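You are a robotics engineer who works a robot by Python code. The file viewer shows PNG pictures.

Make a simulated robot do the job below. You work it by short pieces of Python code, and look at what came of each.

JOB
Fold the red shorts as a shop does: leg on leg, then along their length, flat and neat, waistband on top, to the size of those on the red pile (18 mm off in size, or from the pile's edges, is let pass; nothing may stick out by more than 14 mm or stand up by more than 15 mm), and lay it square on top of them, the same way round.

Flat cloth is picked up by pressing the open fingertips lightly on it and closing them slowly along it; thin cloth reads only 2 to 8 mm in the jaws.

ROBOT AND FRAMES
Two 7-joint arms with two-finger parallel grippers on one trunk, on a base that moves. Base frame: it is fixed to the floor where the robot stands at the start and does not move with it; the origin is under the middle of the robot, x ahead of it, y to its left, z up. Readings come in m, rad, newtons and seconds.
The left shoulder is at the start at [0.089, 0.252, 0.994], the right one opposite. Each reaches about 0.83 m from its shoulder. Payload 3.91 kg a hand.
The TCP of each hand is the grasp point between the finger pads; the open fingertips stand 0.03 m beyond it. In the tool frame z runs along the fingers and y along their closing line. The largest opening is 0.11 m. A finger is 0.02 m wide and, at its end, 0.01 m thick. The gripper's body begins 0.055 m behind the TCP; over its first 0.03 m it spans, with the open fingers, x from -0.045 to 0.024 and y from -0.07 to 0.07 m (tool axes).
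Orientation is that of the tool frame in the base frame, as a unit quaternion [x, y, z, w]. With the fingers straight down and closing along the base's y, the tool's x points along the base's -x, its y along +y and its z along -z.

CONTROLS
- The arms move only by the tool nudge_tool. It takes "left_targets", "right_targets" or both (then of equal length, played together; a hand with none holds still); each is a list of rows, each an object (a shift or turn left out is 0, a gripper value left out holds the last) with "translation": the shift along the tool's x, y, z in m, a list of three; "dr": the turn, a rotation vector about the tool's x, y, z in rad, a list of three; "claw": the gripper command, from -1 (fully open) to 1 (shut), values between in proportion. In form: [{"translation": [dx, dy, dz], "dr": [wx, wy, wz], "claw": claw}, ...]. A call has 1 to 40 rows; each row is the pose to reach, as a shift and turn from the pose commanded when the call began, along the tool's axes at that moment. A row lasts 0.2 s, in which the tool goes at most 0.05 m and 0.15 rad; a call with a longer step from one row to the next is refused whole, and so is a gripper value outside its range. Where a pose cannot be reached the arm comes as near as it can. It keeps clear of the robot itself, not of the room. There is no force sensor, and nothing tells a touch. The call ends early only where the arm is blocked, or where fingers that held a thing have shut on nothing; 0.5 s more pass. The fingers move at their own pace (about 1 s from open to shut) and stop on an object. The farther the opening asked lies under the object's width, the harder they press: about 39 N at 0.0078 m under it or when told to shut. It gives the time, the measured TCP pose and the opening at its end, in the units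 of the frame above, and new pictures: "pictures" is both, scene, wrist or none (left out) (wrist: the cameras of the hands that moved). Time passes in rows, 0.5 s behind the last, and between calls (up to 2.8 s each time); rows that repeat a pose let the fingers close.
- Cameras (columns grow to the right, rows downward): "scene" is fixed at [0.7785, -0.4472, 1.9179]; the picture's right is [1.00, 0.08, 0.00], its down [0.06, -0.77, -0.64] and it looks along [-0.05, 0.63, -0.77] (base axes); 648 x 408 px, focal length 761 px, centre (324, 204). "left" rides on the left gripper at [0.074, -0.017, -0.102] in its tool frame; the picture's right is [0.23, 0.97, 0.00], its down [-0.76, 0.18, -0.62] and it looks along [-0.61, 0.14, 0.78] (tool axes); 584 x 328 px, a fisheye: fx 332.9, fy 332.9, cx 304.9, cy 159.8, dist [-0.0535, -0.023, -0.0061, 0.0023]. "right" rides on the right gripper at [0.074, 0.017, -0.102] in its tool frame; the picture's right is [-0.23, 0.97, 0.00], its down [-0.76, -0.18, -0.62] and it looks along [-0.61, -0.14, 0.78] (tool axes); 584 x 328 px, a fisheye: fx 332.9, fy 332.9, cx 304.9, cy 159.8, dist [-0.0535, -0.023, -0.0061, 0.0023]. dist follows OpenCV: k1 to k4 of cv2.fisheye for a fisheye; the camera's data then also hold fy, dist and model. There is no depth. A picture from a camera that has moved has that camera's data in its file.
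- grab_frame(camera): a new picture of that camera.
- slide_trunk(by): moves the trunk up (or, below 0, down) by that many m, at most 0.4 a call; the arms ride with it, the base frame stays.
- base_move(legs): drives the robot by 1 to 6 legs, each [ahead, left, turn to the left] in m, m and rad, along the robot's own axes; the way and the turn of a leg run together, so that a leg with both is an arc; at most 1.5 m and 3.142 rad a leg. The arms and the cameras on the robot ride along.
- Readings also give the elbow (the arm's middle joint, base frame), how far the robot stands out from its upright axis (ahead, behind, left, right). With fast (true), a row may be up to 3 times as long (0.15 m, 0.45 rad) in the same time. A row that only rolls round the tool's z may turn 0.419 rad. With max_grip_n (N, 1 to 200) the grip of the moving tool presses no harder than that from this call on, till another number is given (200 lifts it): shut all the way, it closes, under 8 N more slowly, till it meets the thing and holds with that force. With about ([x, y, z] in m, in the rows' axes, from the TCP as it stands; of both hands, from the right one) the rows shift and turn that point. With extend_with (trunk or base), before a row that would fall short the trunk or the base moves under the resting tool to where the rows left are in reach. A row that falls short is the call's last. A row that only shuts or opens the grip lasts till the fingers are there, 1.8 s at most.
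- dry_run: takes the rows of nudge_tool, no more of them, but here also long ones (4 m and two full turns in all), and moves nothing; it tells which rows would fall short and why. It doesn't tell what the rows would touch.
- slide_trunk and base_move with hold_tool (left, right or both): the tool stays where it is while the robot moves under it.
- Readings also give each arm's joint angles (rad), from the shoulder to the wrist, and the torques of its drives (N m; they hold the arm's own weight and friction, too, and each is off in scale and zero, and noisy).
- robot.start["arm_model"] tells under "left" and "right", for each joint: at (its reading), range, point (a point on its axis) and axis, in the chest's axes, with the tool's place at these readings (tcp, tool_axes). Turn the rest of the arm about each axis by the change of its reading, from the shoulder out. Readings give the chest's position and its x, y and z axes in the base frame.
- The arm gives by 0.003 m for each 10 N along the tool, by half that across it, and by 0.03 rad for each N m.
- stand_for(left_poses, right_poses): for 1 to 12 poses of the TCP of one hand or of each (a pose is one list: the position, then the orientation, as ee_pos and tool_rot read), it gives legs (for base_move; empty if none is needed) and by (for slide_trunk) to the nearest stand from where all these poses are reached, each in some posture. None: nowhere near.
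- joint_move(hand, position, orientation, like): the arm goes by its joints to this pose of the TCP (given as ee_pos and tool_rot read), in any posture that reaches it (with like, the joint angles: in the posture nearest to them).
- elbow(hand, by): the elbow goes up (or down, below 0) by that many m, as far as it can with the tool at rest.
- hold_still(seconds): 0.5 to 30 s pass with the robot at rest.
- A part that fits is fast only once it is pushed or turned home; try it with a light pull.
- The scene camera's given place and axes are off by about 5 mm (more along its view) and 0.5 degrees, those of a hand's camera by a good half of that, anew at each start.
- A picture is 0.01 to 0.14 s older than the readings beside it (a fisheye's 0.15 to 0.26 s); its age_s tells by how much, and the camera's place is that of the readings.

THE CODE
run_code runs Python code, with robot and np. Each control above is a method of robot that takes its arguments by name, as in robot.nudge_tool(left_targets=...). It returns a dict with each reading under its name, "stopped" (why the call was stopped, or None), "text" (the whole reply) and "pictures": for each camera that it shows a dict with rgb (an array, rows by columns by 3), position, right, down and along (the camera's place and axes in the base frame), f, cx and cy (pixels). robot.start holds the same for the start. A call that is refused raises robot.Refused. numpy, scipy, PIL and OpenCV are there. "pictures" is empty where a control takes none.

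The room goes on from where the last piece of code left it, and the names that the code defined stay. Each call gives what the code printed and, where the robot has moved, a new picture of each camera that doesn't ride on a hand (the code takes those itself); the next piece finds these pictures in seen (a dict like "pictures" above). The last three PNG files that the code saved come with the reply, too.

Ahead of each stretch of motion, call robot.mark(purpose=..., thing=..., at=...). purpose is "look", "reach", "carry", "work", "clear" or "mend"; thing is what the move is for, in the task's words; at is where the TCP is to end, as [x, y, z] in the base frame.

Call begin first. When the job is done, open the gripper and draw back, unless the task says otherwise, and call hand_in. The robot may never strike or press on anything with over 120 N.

Request:
begin()

```text
The code runs in /workdir/runs/start0.
clock: 0.0
left_ee_pos: [0.3998, 0.3001, 1.1166]
left_tool_rot: [-0.005, 1.0, 0.0, 0.002]
left_grip_width: 0.1099
left_joint angles: [0.431, 2.335, 0.764, 1.808, 2.421, -1.747, 0.712]
left_joint torques: [8.93, 6.64, 5.81, -5.39, -0.03, -0.03, 0.03]
left_elbow: [0.1591, 0.478, 1.23]
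right_ee_pos: [0.496, 0.0036, 1.106]
right_tool_rot: [-0.003, 1.0, 0.001, 0.003]
right_grip_width: 0.1099
right_joint angles: [2.817, 0.093, -1.532, 1.171, -1.026, 1.874, -1.972]
right_joint torques: [15.93, 4.62, 5.24, -0.5, -0.08, 0.13, -0.02]
right_elbow: [0.361, -0.253, 1.1879]
trunk travel left (down, up): [-0.253, 0.262]
robot x, y, heading: [0.0039, -0.0024, 0.003]
stands out: [0.55, 0.32, 0.56, 0.32]
chest position: [0.0728, -0.0, 1.0055]
chest axes: [[0.8082, 0.0, -0.5889], [0.0, 1.0, 0.0], [0.5889, 0.0, 0.8082]]
at 0 s; pictures: scene
```

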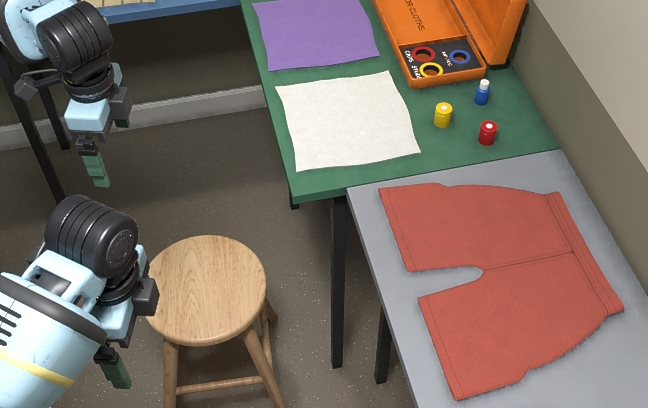

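```python
from PIL import Image
import json
print({k:v for k,v in robot.start.items() if k not in('pictures',)})
for c in ['scene','left','right']:
    r=robot.grab_frame(camera=c)
    p=r['pictures'][c]
    print(c,{k:v for k,v in p.items() if k!='rgb'})
    im=Image.fromarray(p['rgb'])
    im.resize((im.width*2,im.height*2),Image.LANCZOS).save(c+'.png')
```

```text
{'stopped': None, 'text': 'clock: 0.0\nleft_ee_pos: [0.3998, 0.3001, 1.1166]\nleft_tool_rot: [-0.005, 1.0, 0.0, 0.002]\nleft_grip_width: 0.1099\nleft_joint angles: [0.431, 2.335, 0.764, 1.808, 2.421, -1.747, 0.712]\nleft_joint torques: [8.93, 6.64, 5.81, -5.39, -0.03, -0.03, 0.03]\nleft_elbow: [0.1591, 0.478, 1.23]\nright_ee_pos: [0.496, 0.0036, 1.106]\nright_tool_rot: [-0.003, 1.0, 0.001, 0.003]\nright_grip_width: 0.1099\nright_joint angles: [2.817, 0.093, -1.532, 1.171, -1.026, 1.874, -1.972]\nright_joint torques: [15.93, 4.62, 5.24, -0.5, -0.08, 0.13, -0.02]\nright_elbow: [0.361, -0.253, 1.1879]\ntrunk travel left (down, up): [-0.253, 0.262]\nrobot x, y, heading: [0.0039, -0.0024, 0.003]\nstands out: [0.55, 0.32, 0.56, 0.32]\nchest position: [0.0728, -0.0, 1.0055]\nchest axes: [[0.8082, 0.0, -0.5889], [0.0, 1.0, 0.0], [0.5889, 0.0, 0.8082]]', 'clock': 0.0, 'left_ee_pos': [0.3998, 0.3001, 1.1166], 'left_tool_rot': [-0.005, 1.0, 0.0, 0.002], 'left_grip_width': 0.1099, 'left_joint angles': [0.431, 2.335, 0.764, 1.808, 2.421, -1.747, 0.712], 'left_joint torques': [8.93, 6.64, 5.81, -5.39, -0.03, -0.03, 0.03], 'left_elbow': [0.1591, 0.478, 1.23], 'right_ee_pos': [0.496, 0.0036, 1.106], 'right_tool_rot': [-0.003, 1.0, 0.001, 0.003], 'right_grip_width': 0.1099, 'right_joint angles': [2.817, 0.093, -1.532, 1.171, -1.026, 1.874, -1.972], 'right_joint torques': [15.93, 4.62, 5.24, -0.5, -0.08, 0.13, -0.02], 'right_elbow':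 [0.361, -0.253, 1.1879], 'trunk travel left (down, up)': [-0.253, 0.262], 'robot x, y, heading': [0.0039, -0.0024, 0.003], 'stands out': [0.55, 0.32, 0.56, 0.32], 'chest position': [0.0728, -0.0, 1.0055], 'chest axes': [[0.8082, 0.0, -0.5889], [0.0, 1.0, 0.0], [0.5889, 0.0, 0.8082]], 'arm_model': {'left': {'at': [0.4311, 2.33595, 0.76445, 1.80799, 2.42164, -1.74638, 0.71192], 'range': [[-1.15192, 2.96706], [-0.40143, 2.56563], [-2.56563, 2.56563], [0.03491, 2.51327], [-2.86234, 2.86234], [-2.00713, 2.00713], [-3.00197, 3.00197]], 'point': [[0.02, 0.182, 0.0], [0.02, 0.252, 0.0], [-0.0089, 0.324, 0.0628], [-0.0629, 0.4777, 0.2321], [-0.0188, 0.4329, 0.3134], [0.0862, 0.3001, 0.4358], [0.1188, 0.3001, 0.3915]], 'axis': [[0.0, -1.0, 0.0], [0.9085, 0.0, 0.4178], [0.2894, -0.7213, -0.6292], [0.8464, 0.4999, -0.1838], [-0.5026, 0.6355, -0.5861], [-0.5201, -0.7638, -0.3821], [-0.5921, 0.0, 0.8059]], 'slides': [False, False, False, False, False, False, False], 'tcp': [0.1987, 0.3001, 0.2827], 'tool_axes': [[-0.8058, -0.0104, -0.592], [-0.0083, 0.9999, -0.0062], [0.5921, 0.0, -0.8059]]}, 'right': {'at': [2.81749, 0.09303, -1.53205, 1.17059, -1.02573, 1.87448, -1.97152], 'range': [[-1.15192, 2.96706], [-0.40143, 2.56563], [-2.56563, 2.56563], [0.03491, 2.51327], [-2.86234, 2.86234], [-2.00713, 2.00713], [-3.00197, 3.00197]], 'point': [[0.02, -0.182, 0.0], [0.02, -0.252, 0.0], [0.0517, -0.2613, 0.0942], [0.1253, -0.2531, 0.3171], [0.1456, -0.1808, 0.3873], [0.1701, 0.0031, 0.4834], [0.2027, 0.0032, 0.4391]], 'axis': [[0.0, -1.0, 0.0], [0.948, 0.0, -0.3184], [0.317, -0.093, 0.9439], [-0.9484, -0.0386, 0.3148], [0.1169, 0.8801, 0.4602], [-0.7437, 0.3847, -0.5467], [0.5931, 0.0025, -0.8051]], 'slides': [False, False, False, False, False, False, False], 'tcp': [0.2828, 0.0035, 0.3304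], 'tool_axes': [[-0.8051, -0.0058, -0.5931], [-0.0061, 1.0, -0.0015], [0.5931, 0.0025, -0.8051]]}}}
scene {'position': array([ 0.7785, -0.4472,  1.9179]), 'right': array([0.9967, 0.0814, 0.    ]), 'down': array([ 0.0628, -0.7686, -0.6367]), 'along': array([-0.0518,  0.6346, -0.7711]), 'f': 761.3, 'cx': 324.0, 'cy': 204.0, 'age_s': 0.112}
left {'position': array([0.3256, 0.2814, 1.2184]), 'right': array([-0.2365,  0.9716, -0.0021]), 'down': array([0.7581, 0.1859, 0.6251]), 'along': array([ 0.6078,  0.1462, -0.7806]), 'f': 332.9, 'cx': 304.9, 'cy': 159.8, 'fy': 332.9, 'dist': array([-0.0535, -0.023 , -0.0061,  0.0023]), 'model': 'fisheye', 'age_s': 0.206}
right {'position': array([0.4218, 0.0199, 1.2082]), 'right': array([0.2222, 0.975 , 0.002 ]), 'down': array([ 0.7599, -0.1744,  0.6262]), 'along': array([ 0.6109, -0.1377, -0.7797]), 'f': 332.9, 'cx': 304.9, 'cy': 159.8, 'fy': 332.9, 'dist': array([-0.0535, -0.023 , -0.0061,  0.0023]), 'model': 'fisheye', 'age_s': 0.237}
at 0 s; pictures: scene.png, left.png, right.png
```

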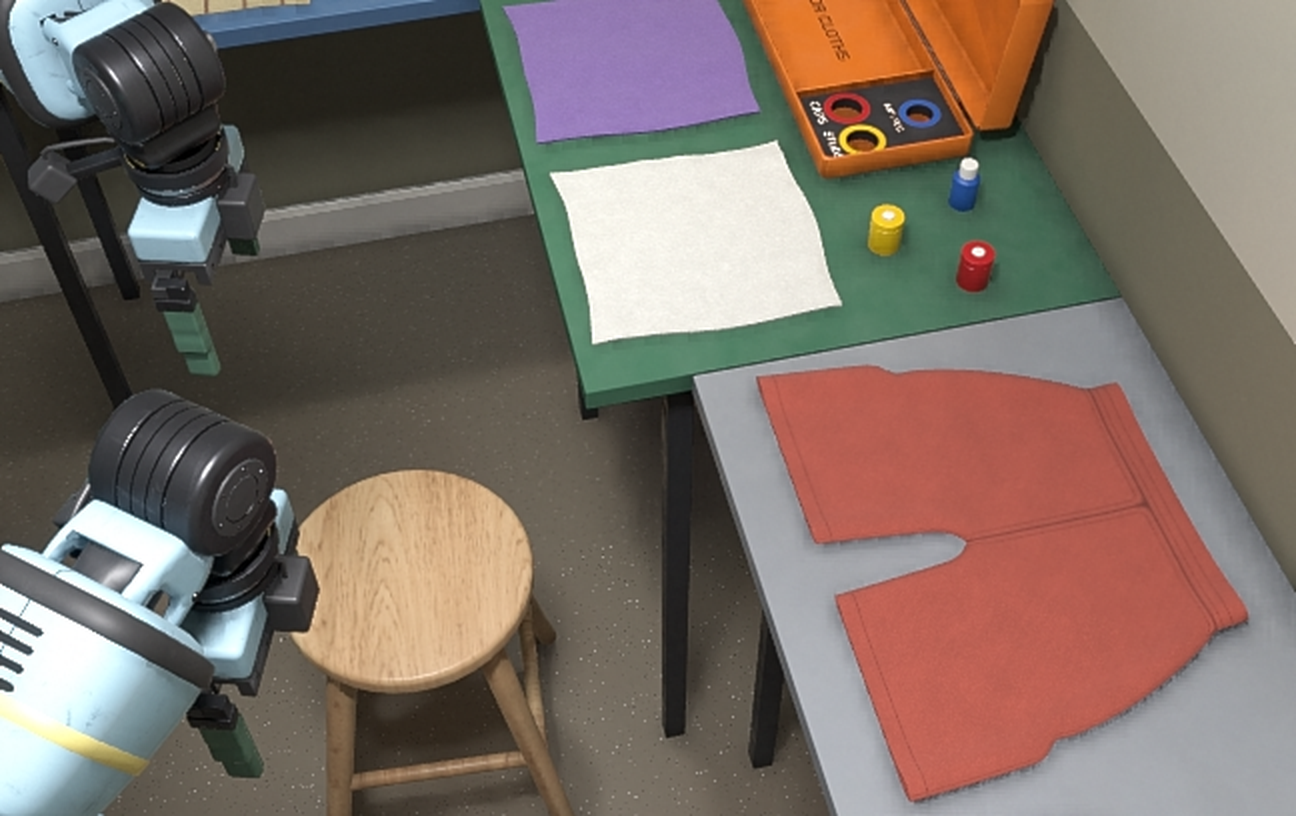

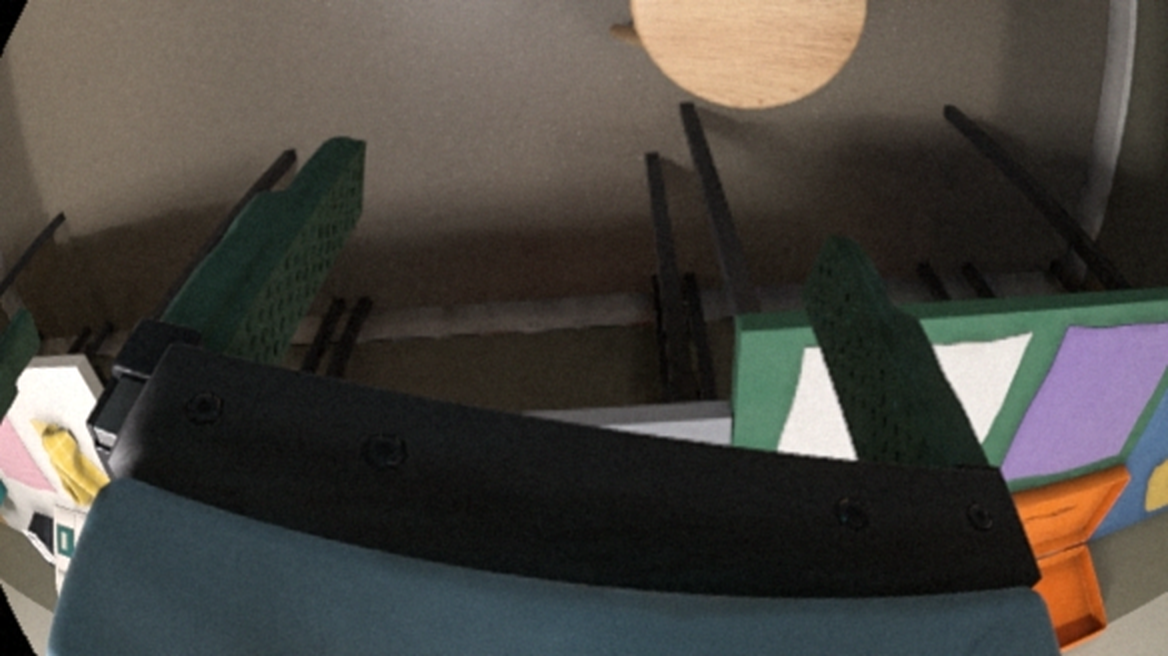

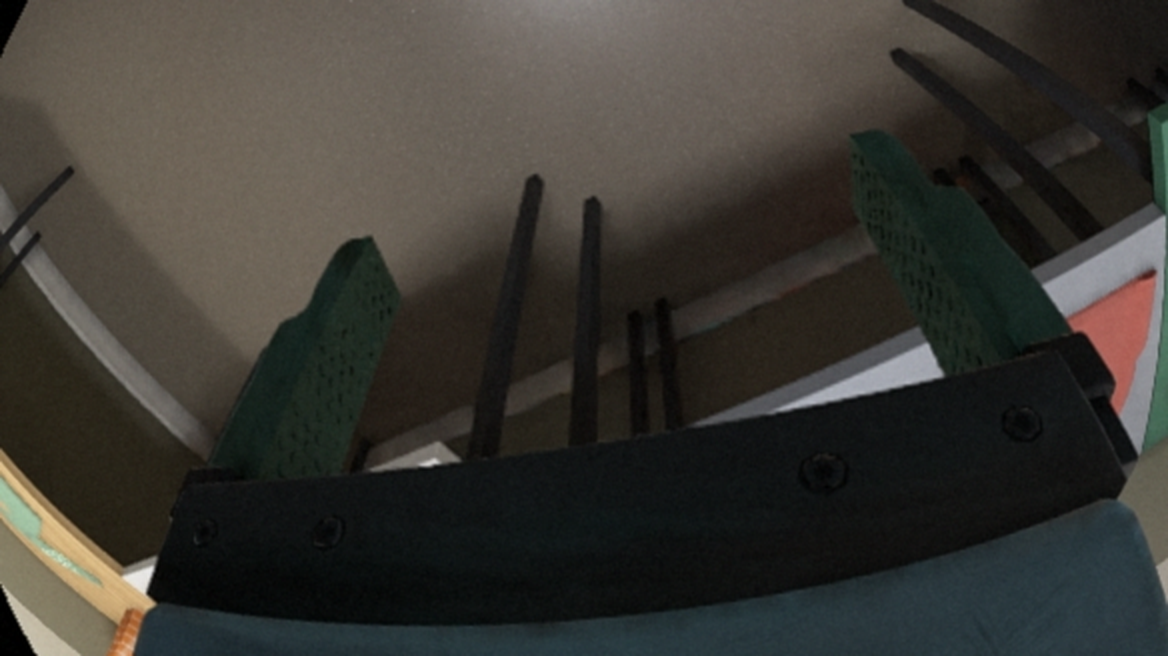

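```python
import cv2
from scipy.spatial.transform import Rotation as Rot
def ray(p,u,v):
    if p.get('model')=='fisheye':
        K=np.array([[p['f'],0,p['cx']],[0,p['fy'],p['cy']],[0,0,1.]])
        x=(u-p['cx'])/p['f']; y=(v-p['cy'])/p['fy']
        td=np.hypot(x,y); k=p['dist']; t=td
        for i in range(30):
            f=t*(1+k[0]*t**2+k[1]*t**4+k[2]*t**6+k[3]*t**8)-td
            t-=f/(1+3*k[0]*t**2+5*k[1]*t**4+7*k[2]*t**6+9*k[3]*t**8)
        s=np.sin(t)/max(td,1e-9)
        d=x*s*p['right']+y*s*p['down']+np.cos(t)*p['along']
    else:
        d=(u-p['cx'])/p['f']*p['right']+(v-p['cy'])/p['f']*p['down']+p['along']
    return d/np.linalg.norm(d)
def onz(p,u,v,z):
    d=ray(p,u,v); o=np.array(p['position']); return o+d*(z-o[2])/d[2]
def tri(obs):
    A=np.zeros((3,3));b=np.zeros(3)
    for p,u,v in obs:
        d=ray(p,u,v);M=np.eye(3)-np.outer(d,d);A+=M;b+=M@p['position']
    X=np.linalg.solve(A,b)
    return X,[float(np.linalg.norm(np.cross(X-p['position'],ray(p,u,v)))) for p,u,v in obs]
def proj(p,X):
    X=np.asarray(X,float)-p['position']
    x=X@p['right'];y=X@p['down'];z=X@p['along']
    if p.get('model')=='fisheye':
        r=np.hypot(x,y);t=np.arctan2(r,z);k=p['dist']
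        td=t*(1+k[0]*t**2+k[1]*t**4+k[2]*t**6+k[3]*t**8)
        s=td/np.maximum(r,1e-9)
        return p['cx']+p['f']*x*s,p['cy']+p['fy']*y*s
    return p['cx']+p['f']*x/z,p['cy']+p['f']*y/z
def grab(c): return robot.grab_frame(camera=c)['pictures'][c]
S0=grab('scene');L0=grab('left');R0=grab('right')
np.set_printoptions(precision=4,suppress=True)
print('green corner',tri([(S0,293,197),(L0,368,166)]))
print('white cloth',tri([(S0,296.5,171.5),(L0,403,174.5)]))
print('white cloth',tri([(S0,275.5,86.5),(L0,516,167)]))
print('purple',tri([(S0,268.5,71),(L0,535,163)]))
print('grey corner',tri([(S0,346.5,188.5),(L0,365,208)]))
print('shorts corner',tri([(S0,378.5,188.5),(R0,578,136)]))
for z in (0.72,0.75,0.78):
    print(z)
    for n,(u,v) in dict(gc=(346.5,188.5),gback=(561,149),gfront=(416,407),hemL=(378.5,188.5),hemLi=(408,271),crotch=(483,271),hemRi=(418,298),hemR=(456,400),wL=(558,192),wR=(624,310)).items(): print(n,onz(S0,u,v,z))
print('stool',onz(S0,207,288,0.45),onz(S0,207,288,0.6))
```

```text
green corner (array([0.6412, 0.4701, 0.806 ]), [0.008332962078508352, 0.008332962078508333])
white cloth (array([0.6422, 0.5358, 0.8072]), [0.006990615318042826, 0.006990615318042837])
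white cloth (array([0.5726, 0.7815, 0.801 ]), [0.008790801888248857, 0.00879080188824877])
purple (array([0.5511, 0.8337, 0.7985]), [0.008772755389176596, 0.008772755389176424])
grey corner (array([0.7418, 0.5034, 0.8017]), [0.008032488640119835, 0.008032488640119455])
shorts corner (array([0.8052, 0.5189, 0.8024]), [0.0005461533626951565, 0.0005461533626952578])
0.72
gc [0.7412 0.584  0.72  ]
gback [1.198  0.7348 0.72  ]
gfront [0.8872 0.1123 0.72  ]
hemL [0.8074 0.5894 0.72  ]
hemLi [0.8708 0.3869 0.72  ]
crotch [1.013  0.3985 0.72  ]
hemRi [0.8899 0.3278 0.72  ]
hemR [0.9543 0.1304 0.72  ]
wL [1.1776 0.6101 0.72  ]
wR [1.2657 0.3326 0.72  ]
0.75
gc [0.7421 0.5582 0.75  ]
gback [1.1875 0.7052 0.75  ]
gfront [0.8845 0.0983 0.75  ]
hemL [0.8066 0.5635 0.75  ]
hemLi [0.8684 0.366  0.75  ]
crotch [1.0071 0.3773 0.75  ]
hemRi [0.8871 0.3084 0.75  ]
hemR [0.9499 0.1159 0.75  ]
wL [1.1676 0.5836 0.75  ]
wR [1.2535 0.3131 0.75  ]
0.78
gc [0.743  0.5324 0.78  ]
gback [1.177  0.6756 0.78  ]
gfront [0.8818 0.0843 0.78  ]
hemL [0.8059 0.5375 0.78  ]
hemLi [0.8661 0.3451 0.78  ]
crotch [1.0012 0.3562 0.78  ]
hemRi [0.8843 0.289  0.78  ]
hemR [0.9454 0.1015 0.78  ]
wL [1.1576 0.5571 0.78  ]
wR [1.2413 0.2935 0.78  ]
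stool [0.433  0.4902 0.45  ] [0.4683 0.3944 0.6   ]
at 0 s; pictures: none, as the robot has not moved
```

```python
ZT=0.80
print('stool feet',onz(S0,271,320,0), 'left cam foot',onz(L0,308,15,0))
# stool top circle at several heights
sp=[(207,235),(266,280),(207,338),(150,310),(160,250),(245,245),(252,320)]
lp=[(316,5),(330,33),(375,53),(415,38),(433,5)]
def fitc(P):
    P=np.array(P)[:,:2];A=np.c_[2*P,np.ones(len(P))];s=np.linalg.lstsq(A,(P**2).sum(1),rcond=None)[0];return s[:2],np.sqrt(s[2]+s[:2]@s[:2])
for z in (0.4,0.45,0.5,0.55,0.6):
    print(z,fitc([onz(S0,u,v,z) for u,v in sp]),fitc([onz(L0,u,v,z) for u,v in lp]))
print('legs scene',onz(S0,337,367,0),onz(S0,381,383,0))
print('legs right cam',[onz(R0,u/2,v/2,0) for u,v in [(535,178),(592,198),(636,312),(662,298),(897,50),(908,2),(72,168),(38,235)]])
print('legs left cam',[onz(L0,u/2,v/2,0) for u,v in [(687,103),(653,155),(292,152),(338,300),(366,300),(62,215)]])
print('table edge right cam',[onz(R0,u/2,v/2,ZT) for u,v in [(780,410),(920,343),(1040,287),(1160,218),(440,455)]])
def topview(p,z,x0,x1,y0,y1,res=0.001,ang=0,org=(0,0)):
    # picture up = +u axis (ahead), left = +v axis
    us=np.arange(x1,x0,-res);vs=np.arange(y1,y0,-res)
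    U,V=np.meshgrid(us,vs,indexing='ij')
    c,s=np.cos(ang),np.sin(ang)
    X=np.stack([org[0]+c*U-s*V,org[1]+s*U+c*V,np.full_like(U,z)],-1)
    mu,mv=proj(p,X)
    return cv2.remap(p['rgb'],mu.astype(np.float32),mv.astype(np.float32),cv2.INTER_CUBIC)
Image.fromarray(topview(S0,ZT,0.6,1.4,-0.1,0.8,0.001)).save('top.png')
```

```text
stool feet [0.5319 0.6836 0.    ] left cam foot [0.6074 0.359  0.    ]
0.4 (array([0.414 , 0.5337]), np.float64(0.14775704420274616)) (array([0.4227, 0.4856]), np.float64(0.15255782927244976))
0.45 (array([0.4261, 0.5014]), np.float64(0.14288989076039865)) (array([0.4168, 0.4731]), np.float64(0.1432373362817083))
0.5 (array([0.4381, 0.4691]), np.float64(0.1380227373180521)) (array([0.4108, 0.4606]), np.float64(0.13391684329096734))
0.55 (array([0.4501, 0.4368]), np.float64(0.13315558387570722)) (array([0.4049, 0.4482]), np.float64(0.12459635030022502))
0.6 (array([0.4621, 0.4045]), np.float64(0.12828843043336205)) (array([0.399 , 0.4357]), np.float64(0.11527585730948486))
legs scene [0.7334 0.5492 0.    ] [0.8568 0.5109 0.    ]
legs right cam [array([ 0.9757, -0.2594,  0.    ]), array([ 1.048 , -0.1579,  0.    ]), array([ 1.36  , -0.1295,  0.    ]), array([ 1.3336, -0.0637,  0.    ]), array([0.8296, 0.511 , 0.    ]), array([0.7279, 0.5453, 0.    ]), array([ 0.5314, -1.4925,  0.    ]), array([ 0.6453, -1.843 ,  0.    ])]
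legs left cam [array([0.718 , 0.5277, 0.    ]), array([0.8441, 0.4938, 0.    ]), array([ 0.9859, -0.2699,  0.    ]), array([ 1.3732, -0.1526,  0.    ]), array([ 1.3557, -0.0776,  0.    ]), array([ 1.275 , -1.1384,  0.    ])]
table edge right cam [array([0.8802, 0.0763, 0.8   ]), array([0.8295, 0.2113, 0.8   ]), array([0.7924, 0.3396, 0.8   ]), array([0.7377, 0.506 , 0.8   ]), array([ 0.8715, -0.254 ,  0.8   ])]
at 0 s; pictures: top.png
```

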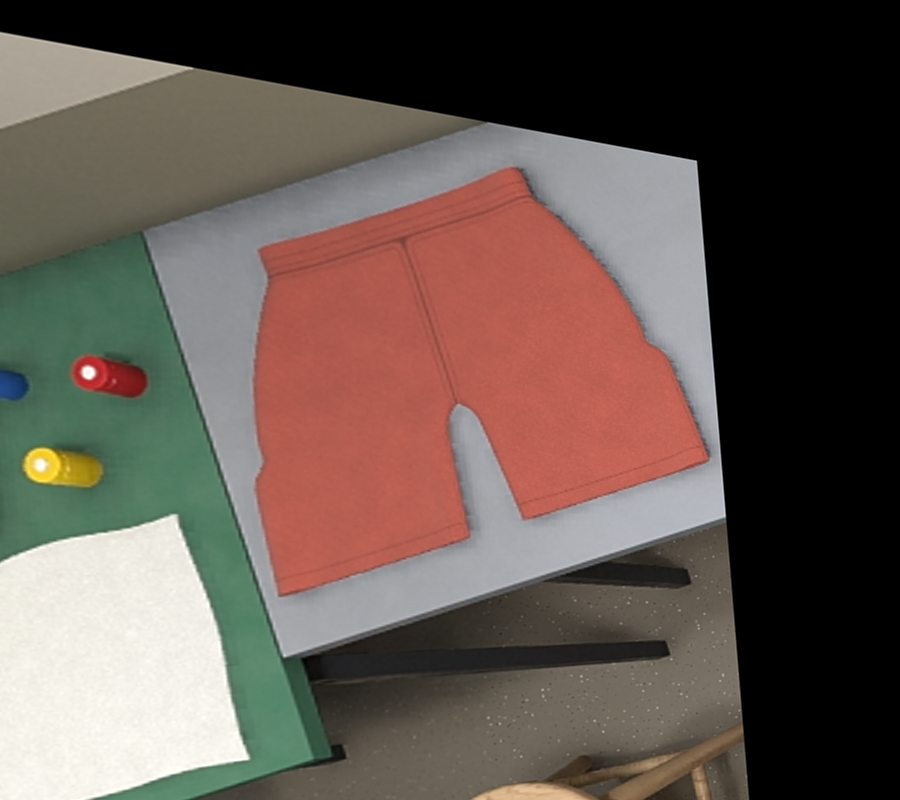

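```python
O=onz(S0,346.5,188.5,ZT); F=onz(S0,416,407,ZT)
d=F-O; TA=np.arctan2(d[1],d[0])+np.pi/2
EU=np.array([np.cos(TA),np.sin(TA),0]);EV=np.array([-np.sin(TA),np.cos(TA),0]);EZ=np.array([0,0,1.])
O0=np.array([O[0],O[1],0])
def B(u,v,z=0): return O0+u*EU+v*EV+z*EZ
def T(X): X=np.asarray(X)-O0; return np.array([X@EU,X@EV,X[2]])
print(O,TA)
def leg_to(cur,tgt,h):
    th=h-cur[2]; d=np.array(tgt[:2])-np.array(cur[:2]); a=cur[2]+th/2
    k=1/np.sinc(th/2/np.pi)
    return [float(k*(np.cos(a)*d[0]+np.sin(a)*d[1])),float(k*(-np.sin(a)*d[0]+np.cos(a)*d[1])),float(th)]
l1=leg_to(robot.start['robot x, y, heading'],B(-0.68,-0.48),TA)
print(l1)
robot.mark(purpose='reach',thing='red shorts',at=B(-0.13,-0.18,1.117).tolist())
r=robot.base_move(legs=[l1,[0.15,0,0]])
print(r['text'])
print(T(np.r_[r['robot x, y, heading'][:2],0]))
def save(p,n,k=2):
    im=Image.fromarray(p['rgb']); im.resize((im.width*k,im.height*k),Image.LANCZOS).save(n+'.png')
L1=grab('left');R1=grab('right');save(L1,'left');save(R1,'right')
```

```text
[0.7437 0.5152 0.8   ] 0.3002601074675937
[0.2088040627241293, -0.17617061204721385, 0.2972601074675937]
clock: 3.7
left_ee_pos: [0.6693, 0.3052, 1.1173]
left_tool_rot: [-0.153, 0.988, 0.0, 0.002]
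left_grip_width: 0.1099
left_joint angles: [0.431, 2.335, 0.764, 1.808, 2.423, -1.747, 0.712]
left_joint torques: [9.33, 6.34, 6.05, -5.24, -0.06, 0.04, 0.03]
left_elbow: [0.3871, 0.4049, 1.2299]
right_ee_pos: [0.8477, 0.0493, 1.1063]
right_tool_rot: [-0.15, 0.989, 0.001, 0.002]
right_grip_width: 0.1099
right_joint angles: [2.817, 0.093, -1.532, 1.171, -1.026, 1.874, -1.972]
right_joint torques: [16.12, 4.85, 5.01, -0.04, -0.12, 0.07, 0.0]
right_elbow: [0.7941, -0.235, 1.1878]
trunk travel left (down, up): [-0.253, 0.262]
robot x, y, heading: [0.3738, -0.099, 0.297]
stands out: [0.55, 0.32, 0.56, 0.32]
chest position: [0.4442, -0.0776, 1.0056]
chest axes: [[0.7732, 0.2362, -0.5885], [-0.2921, 0.9564, 0.0], [0.5629, 0.1719, 0.8085]]
[-0.535  -0.4773  0.    ]
at 4 s; pictures: scene, left.png, right.png
```

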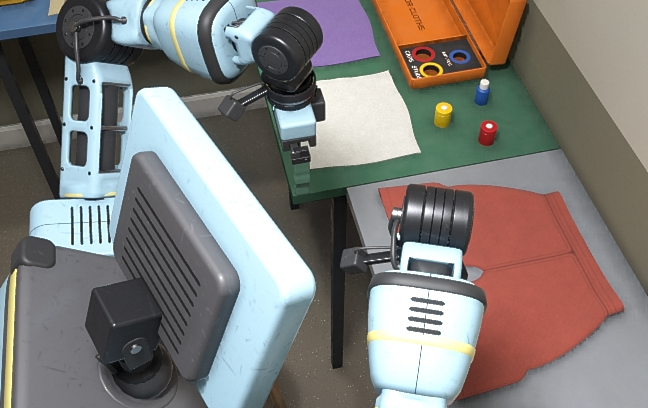

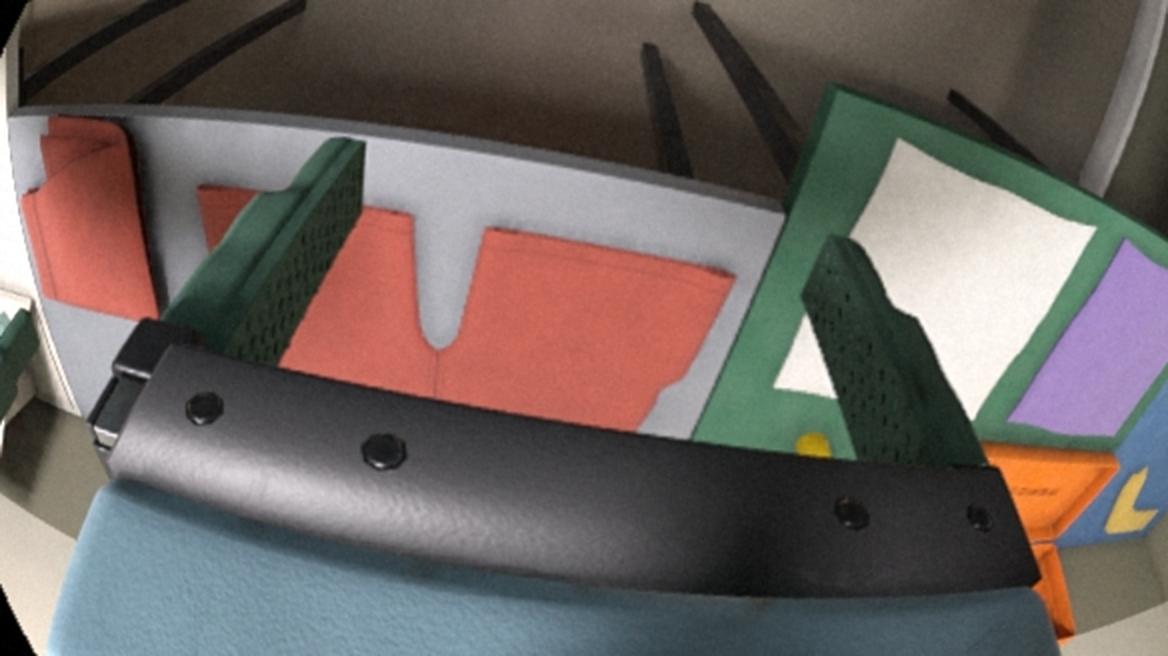

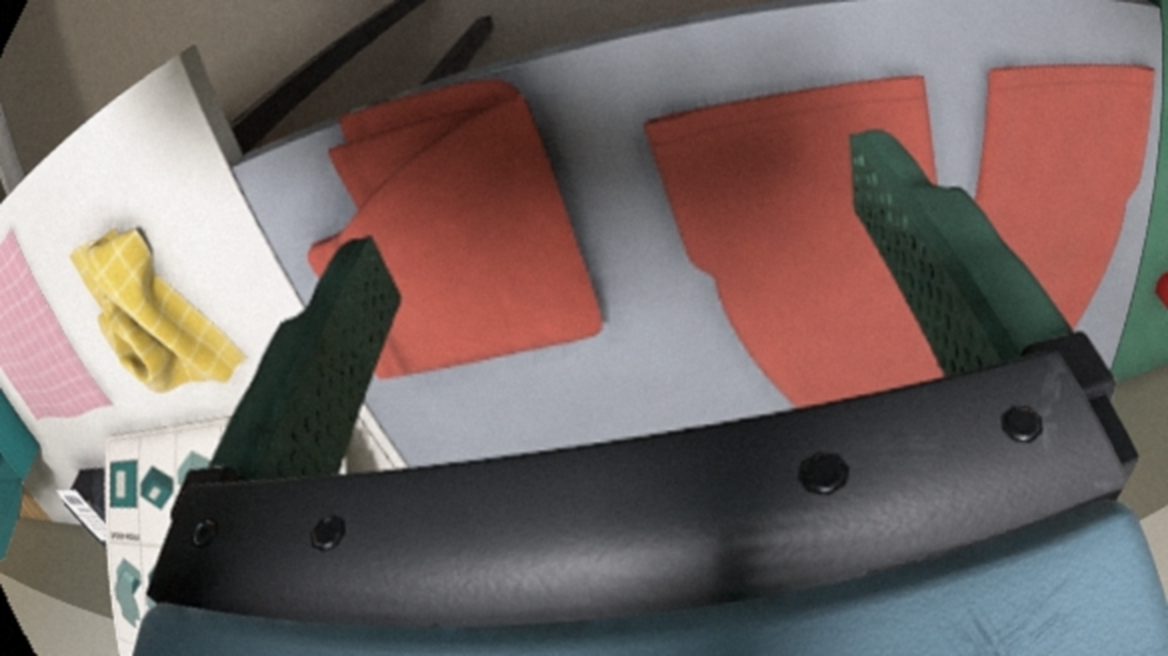

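```python
def tv(p,z,u0,u1,v0,v1,res=0.001,grid=0.05):
    im=topview(p,z,u0,u1,v0,v1,res,TA,O0).copy()
    if grid:
        for u in np.arange(np.ceil(u0/grid)*grid,u1,grid):
            y=int(round((u1-u)/res)); cv2.line(im,(0,y),(12,y),(0,255,255),1); cv2.putText(im,'%.2f'%u,(14,y+4),0,0.4,(0,255,255),1)
            for v in np.arange(np.ceil(v0/grid)*grid,v1,grid):
                x=int(round((v1-v)/res)); cv2.drawMarker(im,(x,y),(0,255,255),cv2.MARKER_CROSS,5,1)
        for v in np.arange(np.ceil(v0/grid)*grid,v1,grid):
            x=int(round((v1-v)/res)); cv2.putText(im,'%.2f'%v,(x-18,12),0,0.4,(0,255,255),1)
    return im
Image.fromarray(tv(R1,0.82,-0.05,0.4,-0.85,-0.35,0.0005)).save('a.png')
Image.fromarray(tv(L1,0.82,-0.05,0.4,-0.85,-0.35,0.0005)).save('b.png')
Image.fromarray(tv(S0,0.805,-0.02,0.48,-0.52,0.03,0.0005)).save('c.png')
print(tri([(R1,330/2,151/2),(L1,42/2,137/2)]),tri([(R1,601/2,330/2),(L1,157/2,320/2)]),tri([(R1,645/2,125/2),(L1,198/2,186/2)]))
```

```text
(array([ 0.9519, -0.1271,  0.8249]), [0.004653797036315626, 0.004653797036315497]) (array([1.0848, 0.0611, 0.8317]), [0.0010074295044431945, 0.001007429504442924]) (array([0.93  , 0.0794, 0.8148]), [0.0021363350585613945, 0.002136335058561567])
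at 4 s; pictures: a.png, b.png, c.png
```

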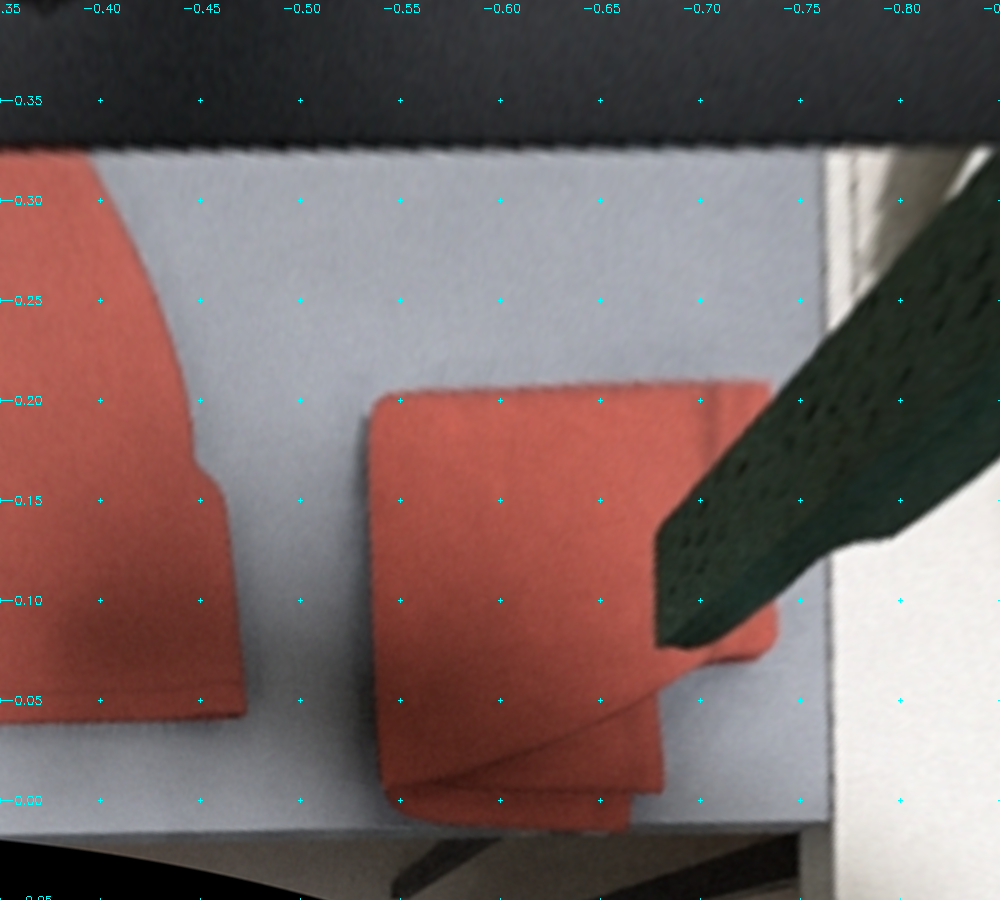

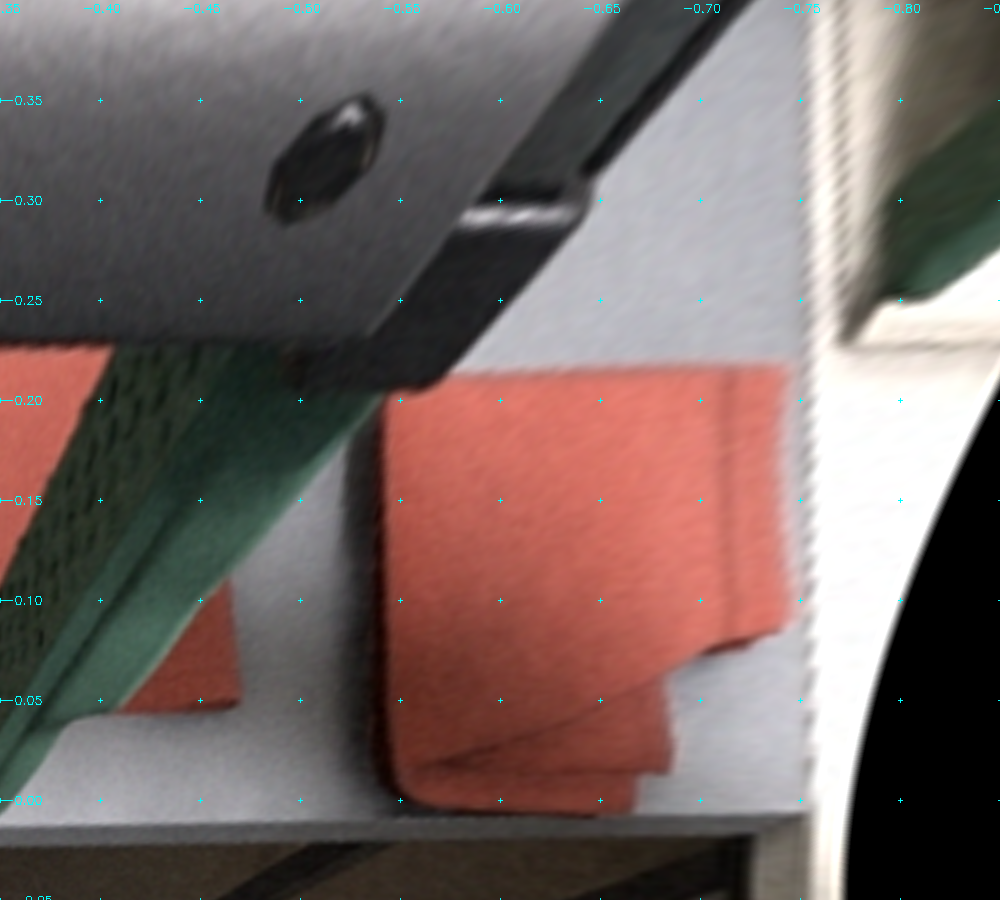

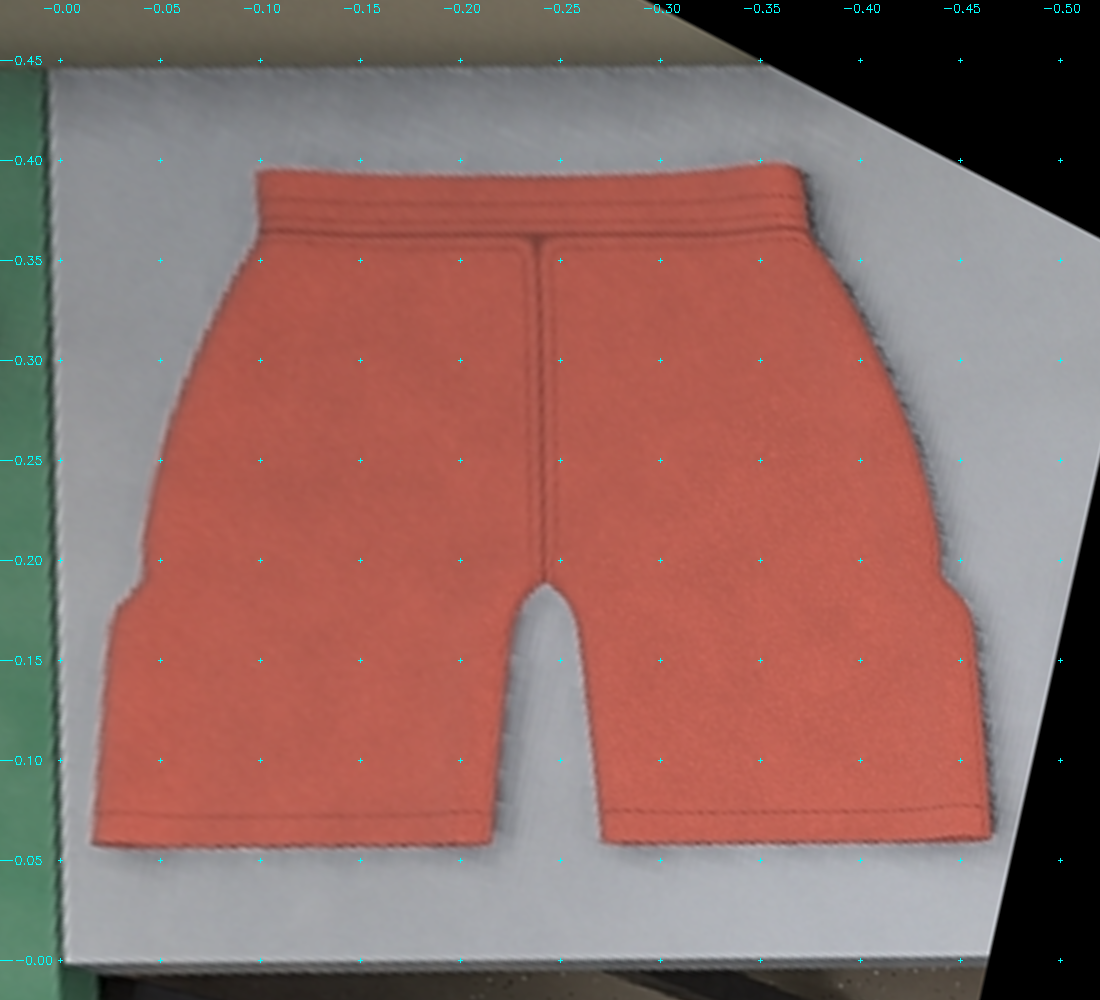

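```python
def Rtool(yaw=0,pitch=0,roll=0):
    # fingers down, closing along table v; yaw about z; pitch>0: fingers lean to +u(after yaw); roll>0: fingers lean to +v(after yaw)
    R0_=np.array([[-1,0,0],[0,1,0],[0,0,-1.]]).T
    return Rot.from_euler('z',TA+yaw).as_matrix()@Rot.from_euler('x',roll).as_matrix()@Rot.from_euler('y',-pitch).as_matrix()@R0_
def pose(p,R): return list(map(float,p))+list(map(float,Rot.from_matrix(R).as_quat()))
for u in (0.1,0.2,0.3,0.4):
    for z in (0.84,):
        r=robot.stand_for(left_poses=[pose(B(u,-0.225,z),Rtool())])
        print(u,z,r['text'] if r else r)
D=np.radians
r=robot.stand_for(left_poses=[pose(B(0.07,-0.04,0.84),Rtool()),pose(B(0.07,-0.45,0.85),Rtool())],right_poses=[pose(B(0.37,-0.12,0.84),Rtool(0,D(25))),pose(B(0.37,-0.36,0.85),Rtool(0,D(25)))])
print(r)
r=robot.stand_for(right_poses=[pose(B(0.07,-0.04,0.84),Rtool()),pose(B(0.07,-0.45,0.85),Rtool())],left_poses=[pose(B(0.37,-0.12,0.84),Rtool(0,D(25))),pose(B(0.37,-0.36,0.85),Rtool(0,D(25)))])
print(r)
```

```text
0.1 0.84 legs: [[0.075, 0.0, 0.0]]
by: 0.0
0.2 0.84 legs: [[0.15, 0.0, 0.0]]
by: 0.0
0.3 0.84 legs: [[0.225, 0.0, 0.0]]
by: -0.1
0.4 0.84 legs: [[0.375, 0.0, 0.0]]
by: 0.0
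{'stopped': None, 'text': 'legs: [[0.375, 0.0, 0.0], [0.0, 0.0, 0.524]]\nby: 0.1', 'legs': [[0.375, 0.0, 0.0], [0.0, 0.0, 0.524]], 'by': 0.1, 'pictures': {}}
{'stopped': None, 'text': 'legs: None\nby: None', 'legs': None, 'by': None, 'pictures': {}}
at 4 s; pictures: scene
```

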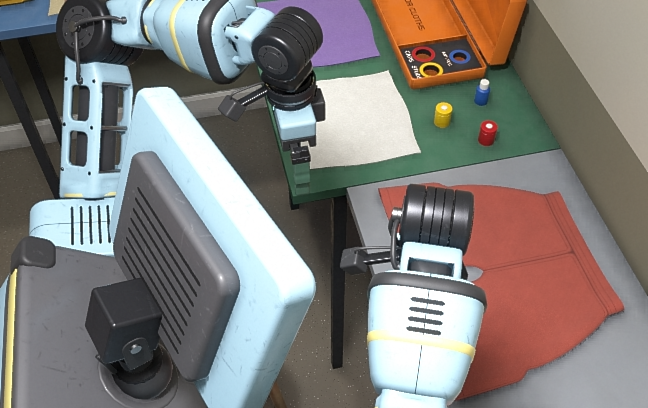

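```python
from scipy.spatial.transform import Slerp
ST={}
CMD={}
def upd(r,sync=()):
    for k,v in r.items():
        if k not in('text','pictures','stopped'): ST[k]=v
    for h in sync: CMD[h]=meas(h)
def meas(h): return (np.array(ST[h+'_ee_pos'],float),Rot.from_quat(ST[h+'_tool_rot']).as_matrix())
def claw(w): return float(np.clip(1-2*w/0.11,-1,1))
def rows_for(h,path,ref=None):
    p0,R0=ref or CMD[h]; out=[]
    for e in path:
        p,R=e[0],e[1]
        row={'translation':(R0.T@(p-p0)).tolist(),'dr':Rot.from_matrix(R0.T@R).as_rotvec().tolist()}
        if len(e)>2 and e[2] is not None: row['claw']=claw(e[2])
        out.append(row)
    return out
def go(left=None,right=None,show=True,**kw):
    a={}
    if left: a['left_targets']=rows_for('left',left)
    if right: a['right_targets']=rows_for('right',right)
    r=robot.nudge_tool(**a,**kw); upd(r)
    for h,pp in (('left',left),('right',right)):
        if pp:
            CMD[h]=(np.array(pp[-1][0]),np.array(pp[-1][1]))
            m=meas(h)
            if show: print(h,'cmd',T(CMD[h][0]),'err mm',np.round(1000*(T(m[0])-T(CMD[h][0])),1),'rot err',np.round(Rot.from_matrix(m[1]@CMD[h][1].T).as_rotvec(),3),'w',ST[h+'_grip_width'],'tq',ST[h+'_joint torques'])
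    if r['stopped']: print('STOPPED',r['stopped'],r['text'])
    return r
def line(a,b,n,w=None,ease=False):
    sl=Slerp([0,1],Rot.from_matrix([a[1],b[1]])); out=[]
    for i in range(1,n+1):
        s=i/n
        if ease: s=0.5*s+0.5*(0.5-0.5*np.cos(np.pi*s))
        out.append((a[0]+(b[0]-a[0])*s,sl(s).as_matrix(),w))
    return out
CMD['left']=(np.array([0.6693,0.3052,1.1173]),Rot.from_quat([-0.153,0.988,0,0.002]).as_matrix())
CMD['right']=(np.array([0.8477,0.0493,1.1063]),Rot.from_quat([-0.15,0.989,0.001,0.002]).as_matrix())
p,R=CMD['left']
tgt=(p-0.08*EU+0.02*EZ,Rtool(0,D(-33)))
path=line(CMD['left'],tgt,5)
print(robot.dry_run(left_targets=rows_for('left',path))['text'])
```

```text
left hand would fall short: row 5 (row 5: joint 2, 5, 6 at its end (1 is at the shoulder); short by 0.01 m and 0.07 rad; the last pose is in reach with the trunk moved by 0.05 m; with extend_with the robot looks for a place from which the rows are in reach)
at 4 s; pictures: scene
```

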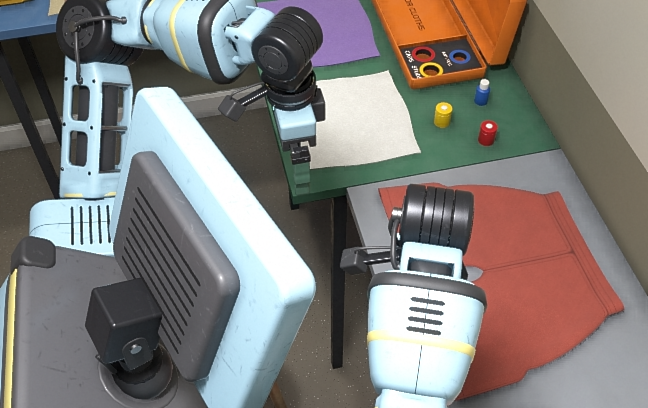

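```python
p,R=CMD['left']
tgt=(p-0.05*EU-0.06*EZ,Rtool(0,D(-25)))
path=line(CMD['left'],tgt,4)
t=robot.dry_run(left_targets=rows_for('left',path))['text'];print(t)
if 'short' not in t or 'no row' in t.lower():
    robot.mark(purpose='look',thing='room for the base beside the stool',at=tgt[0].tolist())
    go(left=path)
    L2=grab('left');save(L2,'left')
```

```text
every row is in reach
left cmd [-0.1831 -0.1786  1.0573] err mm [ 0.3 -0.1  0.3] rot err [ 0.004  0.    -0.003] w 0.1099 tq [9.29, 6.94, 6.17, -5.05, 0.23, -0.39, -0.03]
at 5 s; pictures: scene, left.png
```

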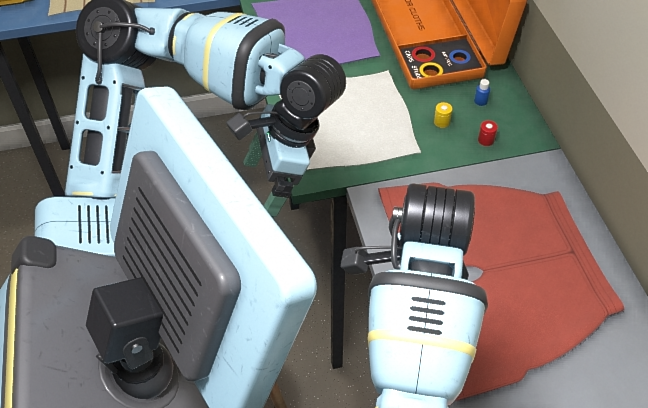

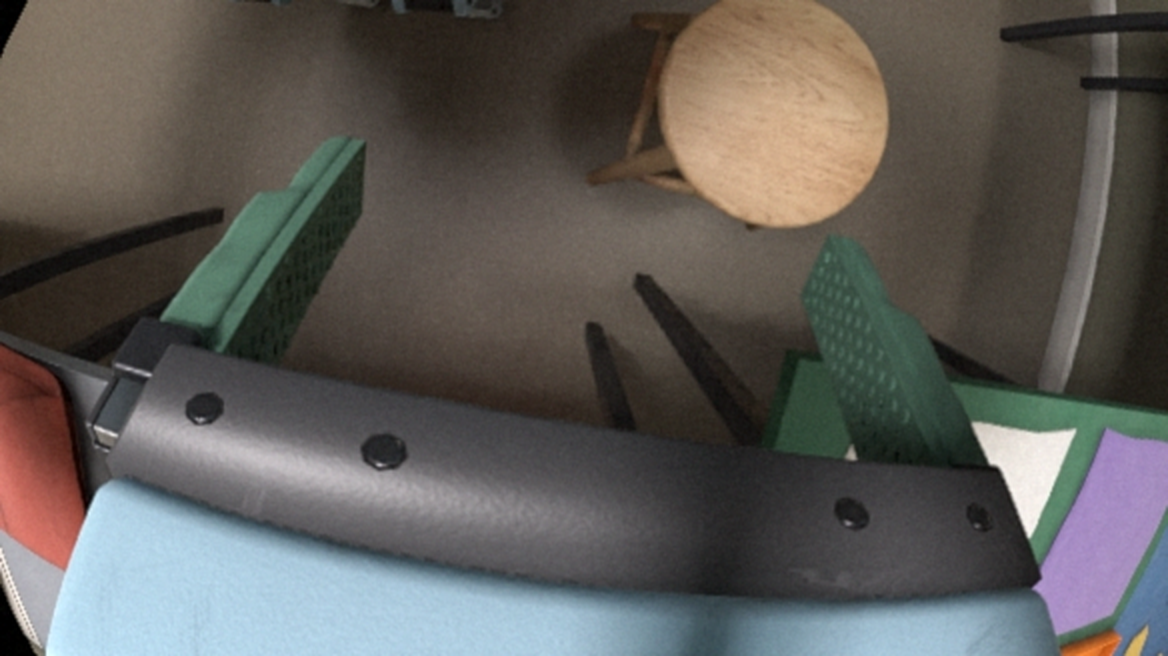

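```python
im=Image.fromarray(L2['rgb'][0:60,80:380]).resize((1500,300),Image.LANCZOS)
im=Image.fromarray(np.clip(np.array(im)*2.0,0,255).astype(np.uint8)); im.save('a.png')
for z in (0,0.1,0.2,0.3):
    print(z,[T(onz(L2,u/2,v/2,z))-np.array([-0.535,-0.477,0]) for u,v in [(503,15),(455,15),(395,10),(280,5),(240,2)]])
print('feet',[T(onz(L2,u/2,v/2,0)) for u,v in [(632,20),(587,180),(640,278),(594,324),(222,215)]])
im=tv(L2,0.0,-0.6,0.2,-0.9,0.3,0.001,0.1); Image.fromarray(np.clip(im*1.6,0,255).astype(np.uint8)).save('b.png')
```

```text
0 [array([0.0841, 0.154 , 0.    ]), array([0.097, 0.068, 0.   ]), array([ 0.1006, -0.0464,  0.    ]), array([ 0.1053, -0.2896,  0.    ]), array([ 0.0999, -0.3883,  0.    ])]
0.1 [array([0.1047, 0.1647, 0.1   ]), array([0.1166, 0.086 , 0.1   ]), array([ 0.1199, -0.0187,  0.1   ]), array([ 0.1242, -0.2413,  0.1   ]), array([ 0.1193, -0.3317,  0.1   ])]
0.2 [array([0.1254, 0.1754, 0.2   ]), array([0.1362, 0.104 , 0.2   ]), array([0.1392, 0.009 , 0.2   ]), array([ 0.143, -0.193,  0.2  ]), array([ 0.1386, -0.2751,  0.2   ])]
0.3 [array([0.1461, 0.1861, 0.3   ]), array([0.1558, 0.1219, 0.3   ]), array([0.1584, 0.0366, 0.3   ]), array([ 0.1619, -0.1448,  0.3   ]), array([ 0.1579, -0.2185,  0.3   ])]
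feet [array([-0.4875, -0.0954,  0.    ]), array([-0.1816, -0.1142,  0.    ]), array([-0.0259,  0.0159,  0.    ]), array([ 0.0738, -0.0496,  0.    ]), array([-0.0091, -0.8094,  0.    ])]
at 5 s; pictures: a.png, b.png
```

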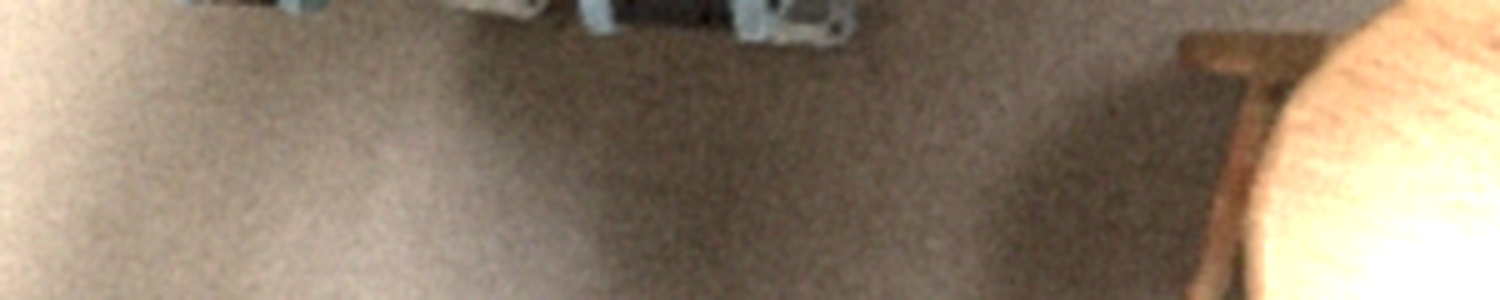

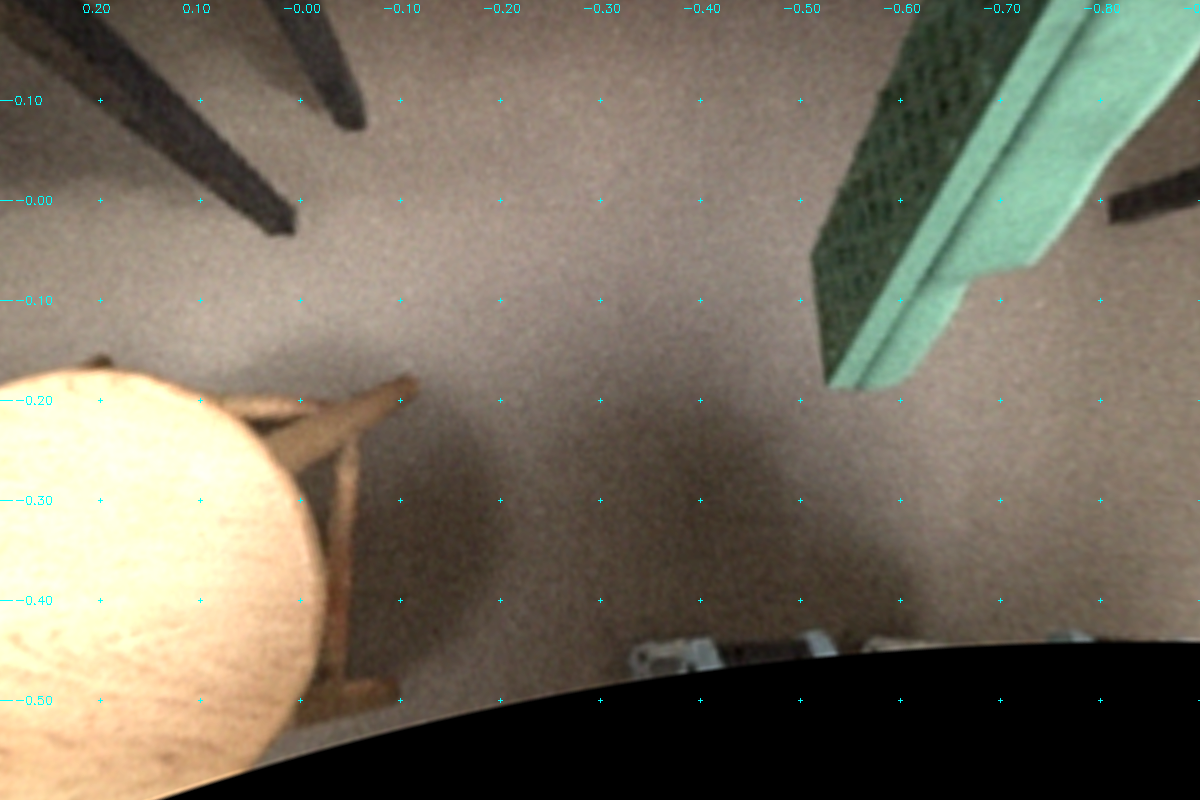

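```python
def crop(p,u,v,r=20,k=10,gain=1.0):
    im=cv2.getRectSubPix(p['rgb'],(2*r+1,2*r+1),(float(u),float(v)))
    im=cv2.resize(im,None,fx=k,fy=k,interpolation=cv2.INTER_CUBIC)
    im=np.clip(im*gain,0,255).astype(np.uint8).copy()
    c=int((r+0.5)*k); cv2.drawMarker(im,(c,c),(0,255,255),cv2.MARKER_CROSS,12,1)
    return im
pl=[(367,137),(242.3,114),(205.5,106),(98.7,92.5),(391,105.5)]
pr=[(576,33.5),(494.5,34.5),(460.5,38),(322.3,62),(579.5,3.5)]
Image.fromarray(np.vstack([np.hstack([crop(L1,*a,14,9) for a in pl]),np.hstack([crop(R1,*a,14,9) for a in pr])])).save('a.png')
for a,b in zip(pl,pr):
    X,e=tri([(L1,*a),(R1,*b)]);print(T(X),np.round(e,4))
Sx=seen['scene']
base=np.array([0.3746,-0.0989,0]);hd=0.2964
def RB(X): X=X-base; return np.array([X[0]*np.cos(hd)+X[1]*np.sin(hd),-X[0]*np.sin(hd)+X[1]*np.cos(hd),X[2]])
for z in (1.2,1.3,1.35,1.4,1.45): print(z,RB(onz(Sx,165,88,z)),RB(onz(Sx,314,290,z)))
```

```text
[ 0.0319 -0.0489  0.8305] [0.001 0.001]
[ 0.0386 -0.2288  0.823 ] [0.0023 0.0023]
[ 0.0406 -0.2835  0.8186] [0.0011 0.0011]
[ 0.048  -0.4715  0.8155] [0.002 0.002]
[-0.0239 -0.032   0.8271] [0.0004 0.0004]
1.2 [0.2386 0.3811 1.2   ] [0.3735 0.0086 1.2   ]
1.3 [0.245  0.2652 1.3   ] [ 0.3611 -0.0555  1.3   ]
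1.35 [0.2482 0.2072 1.35  ] [ 0.3549 -0.0875  1.35  ]
1.4 [0.2514 0.1493 1.4   ] [ 0.3487 -0.1195  1.4   ]
1.45 [0.2546 0.0913 1.45  ] [ 0.3425 -0.1515  1.45  ]
at 5 s; pictures: a.png
```

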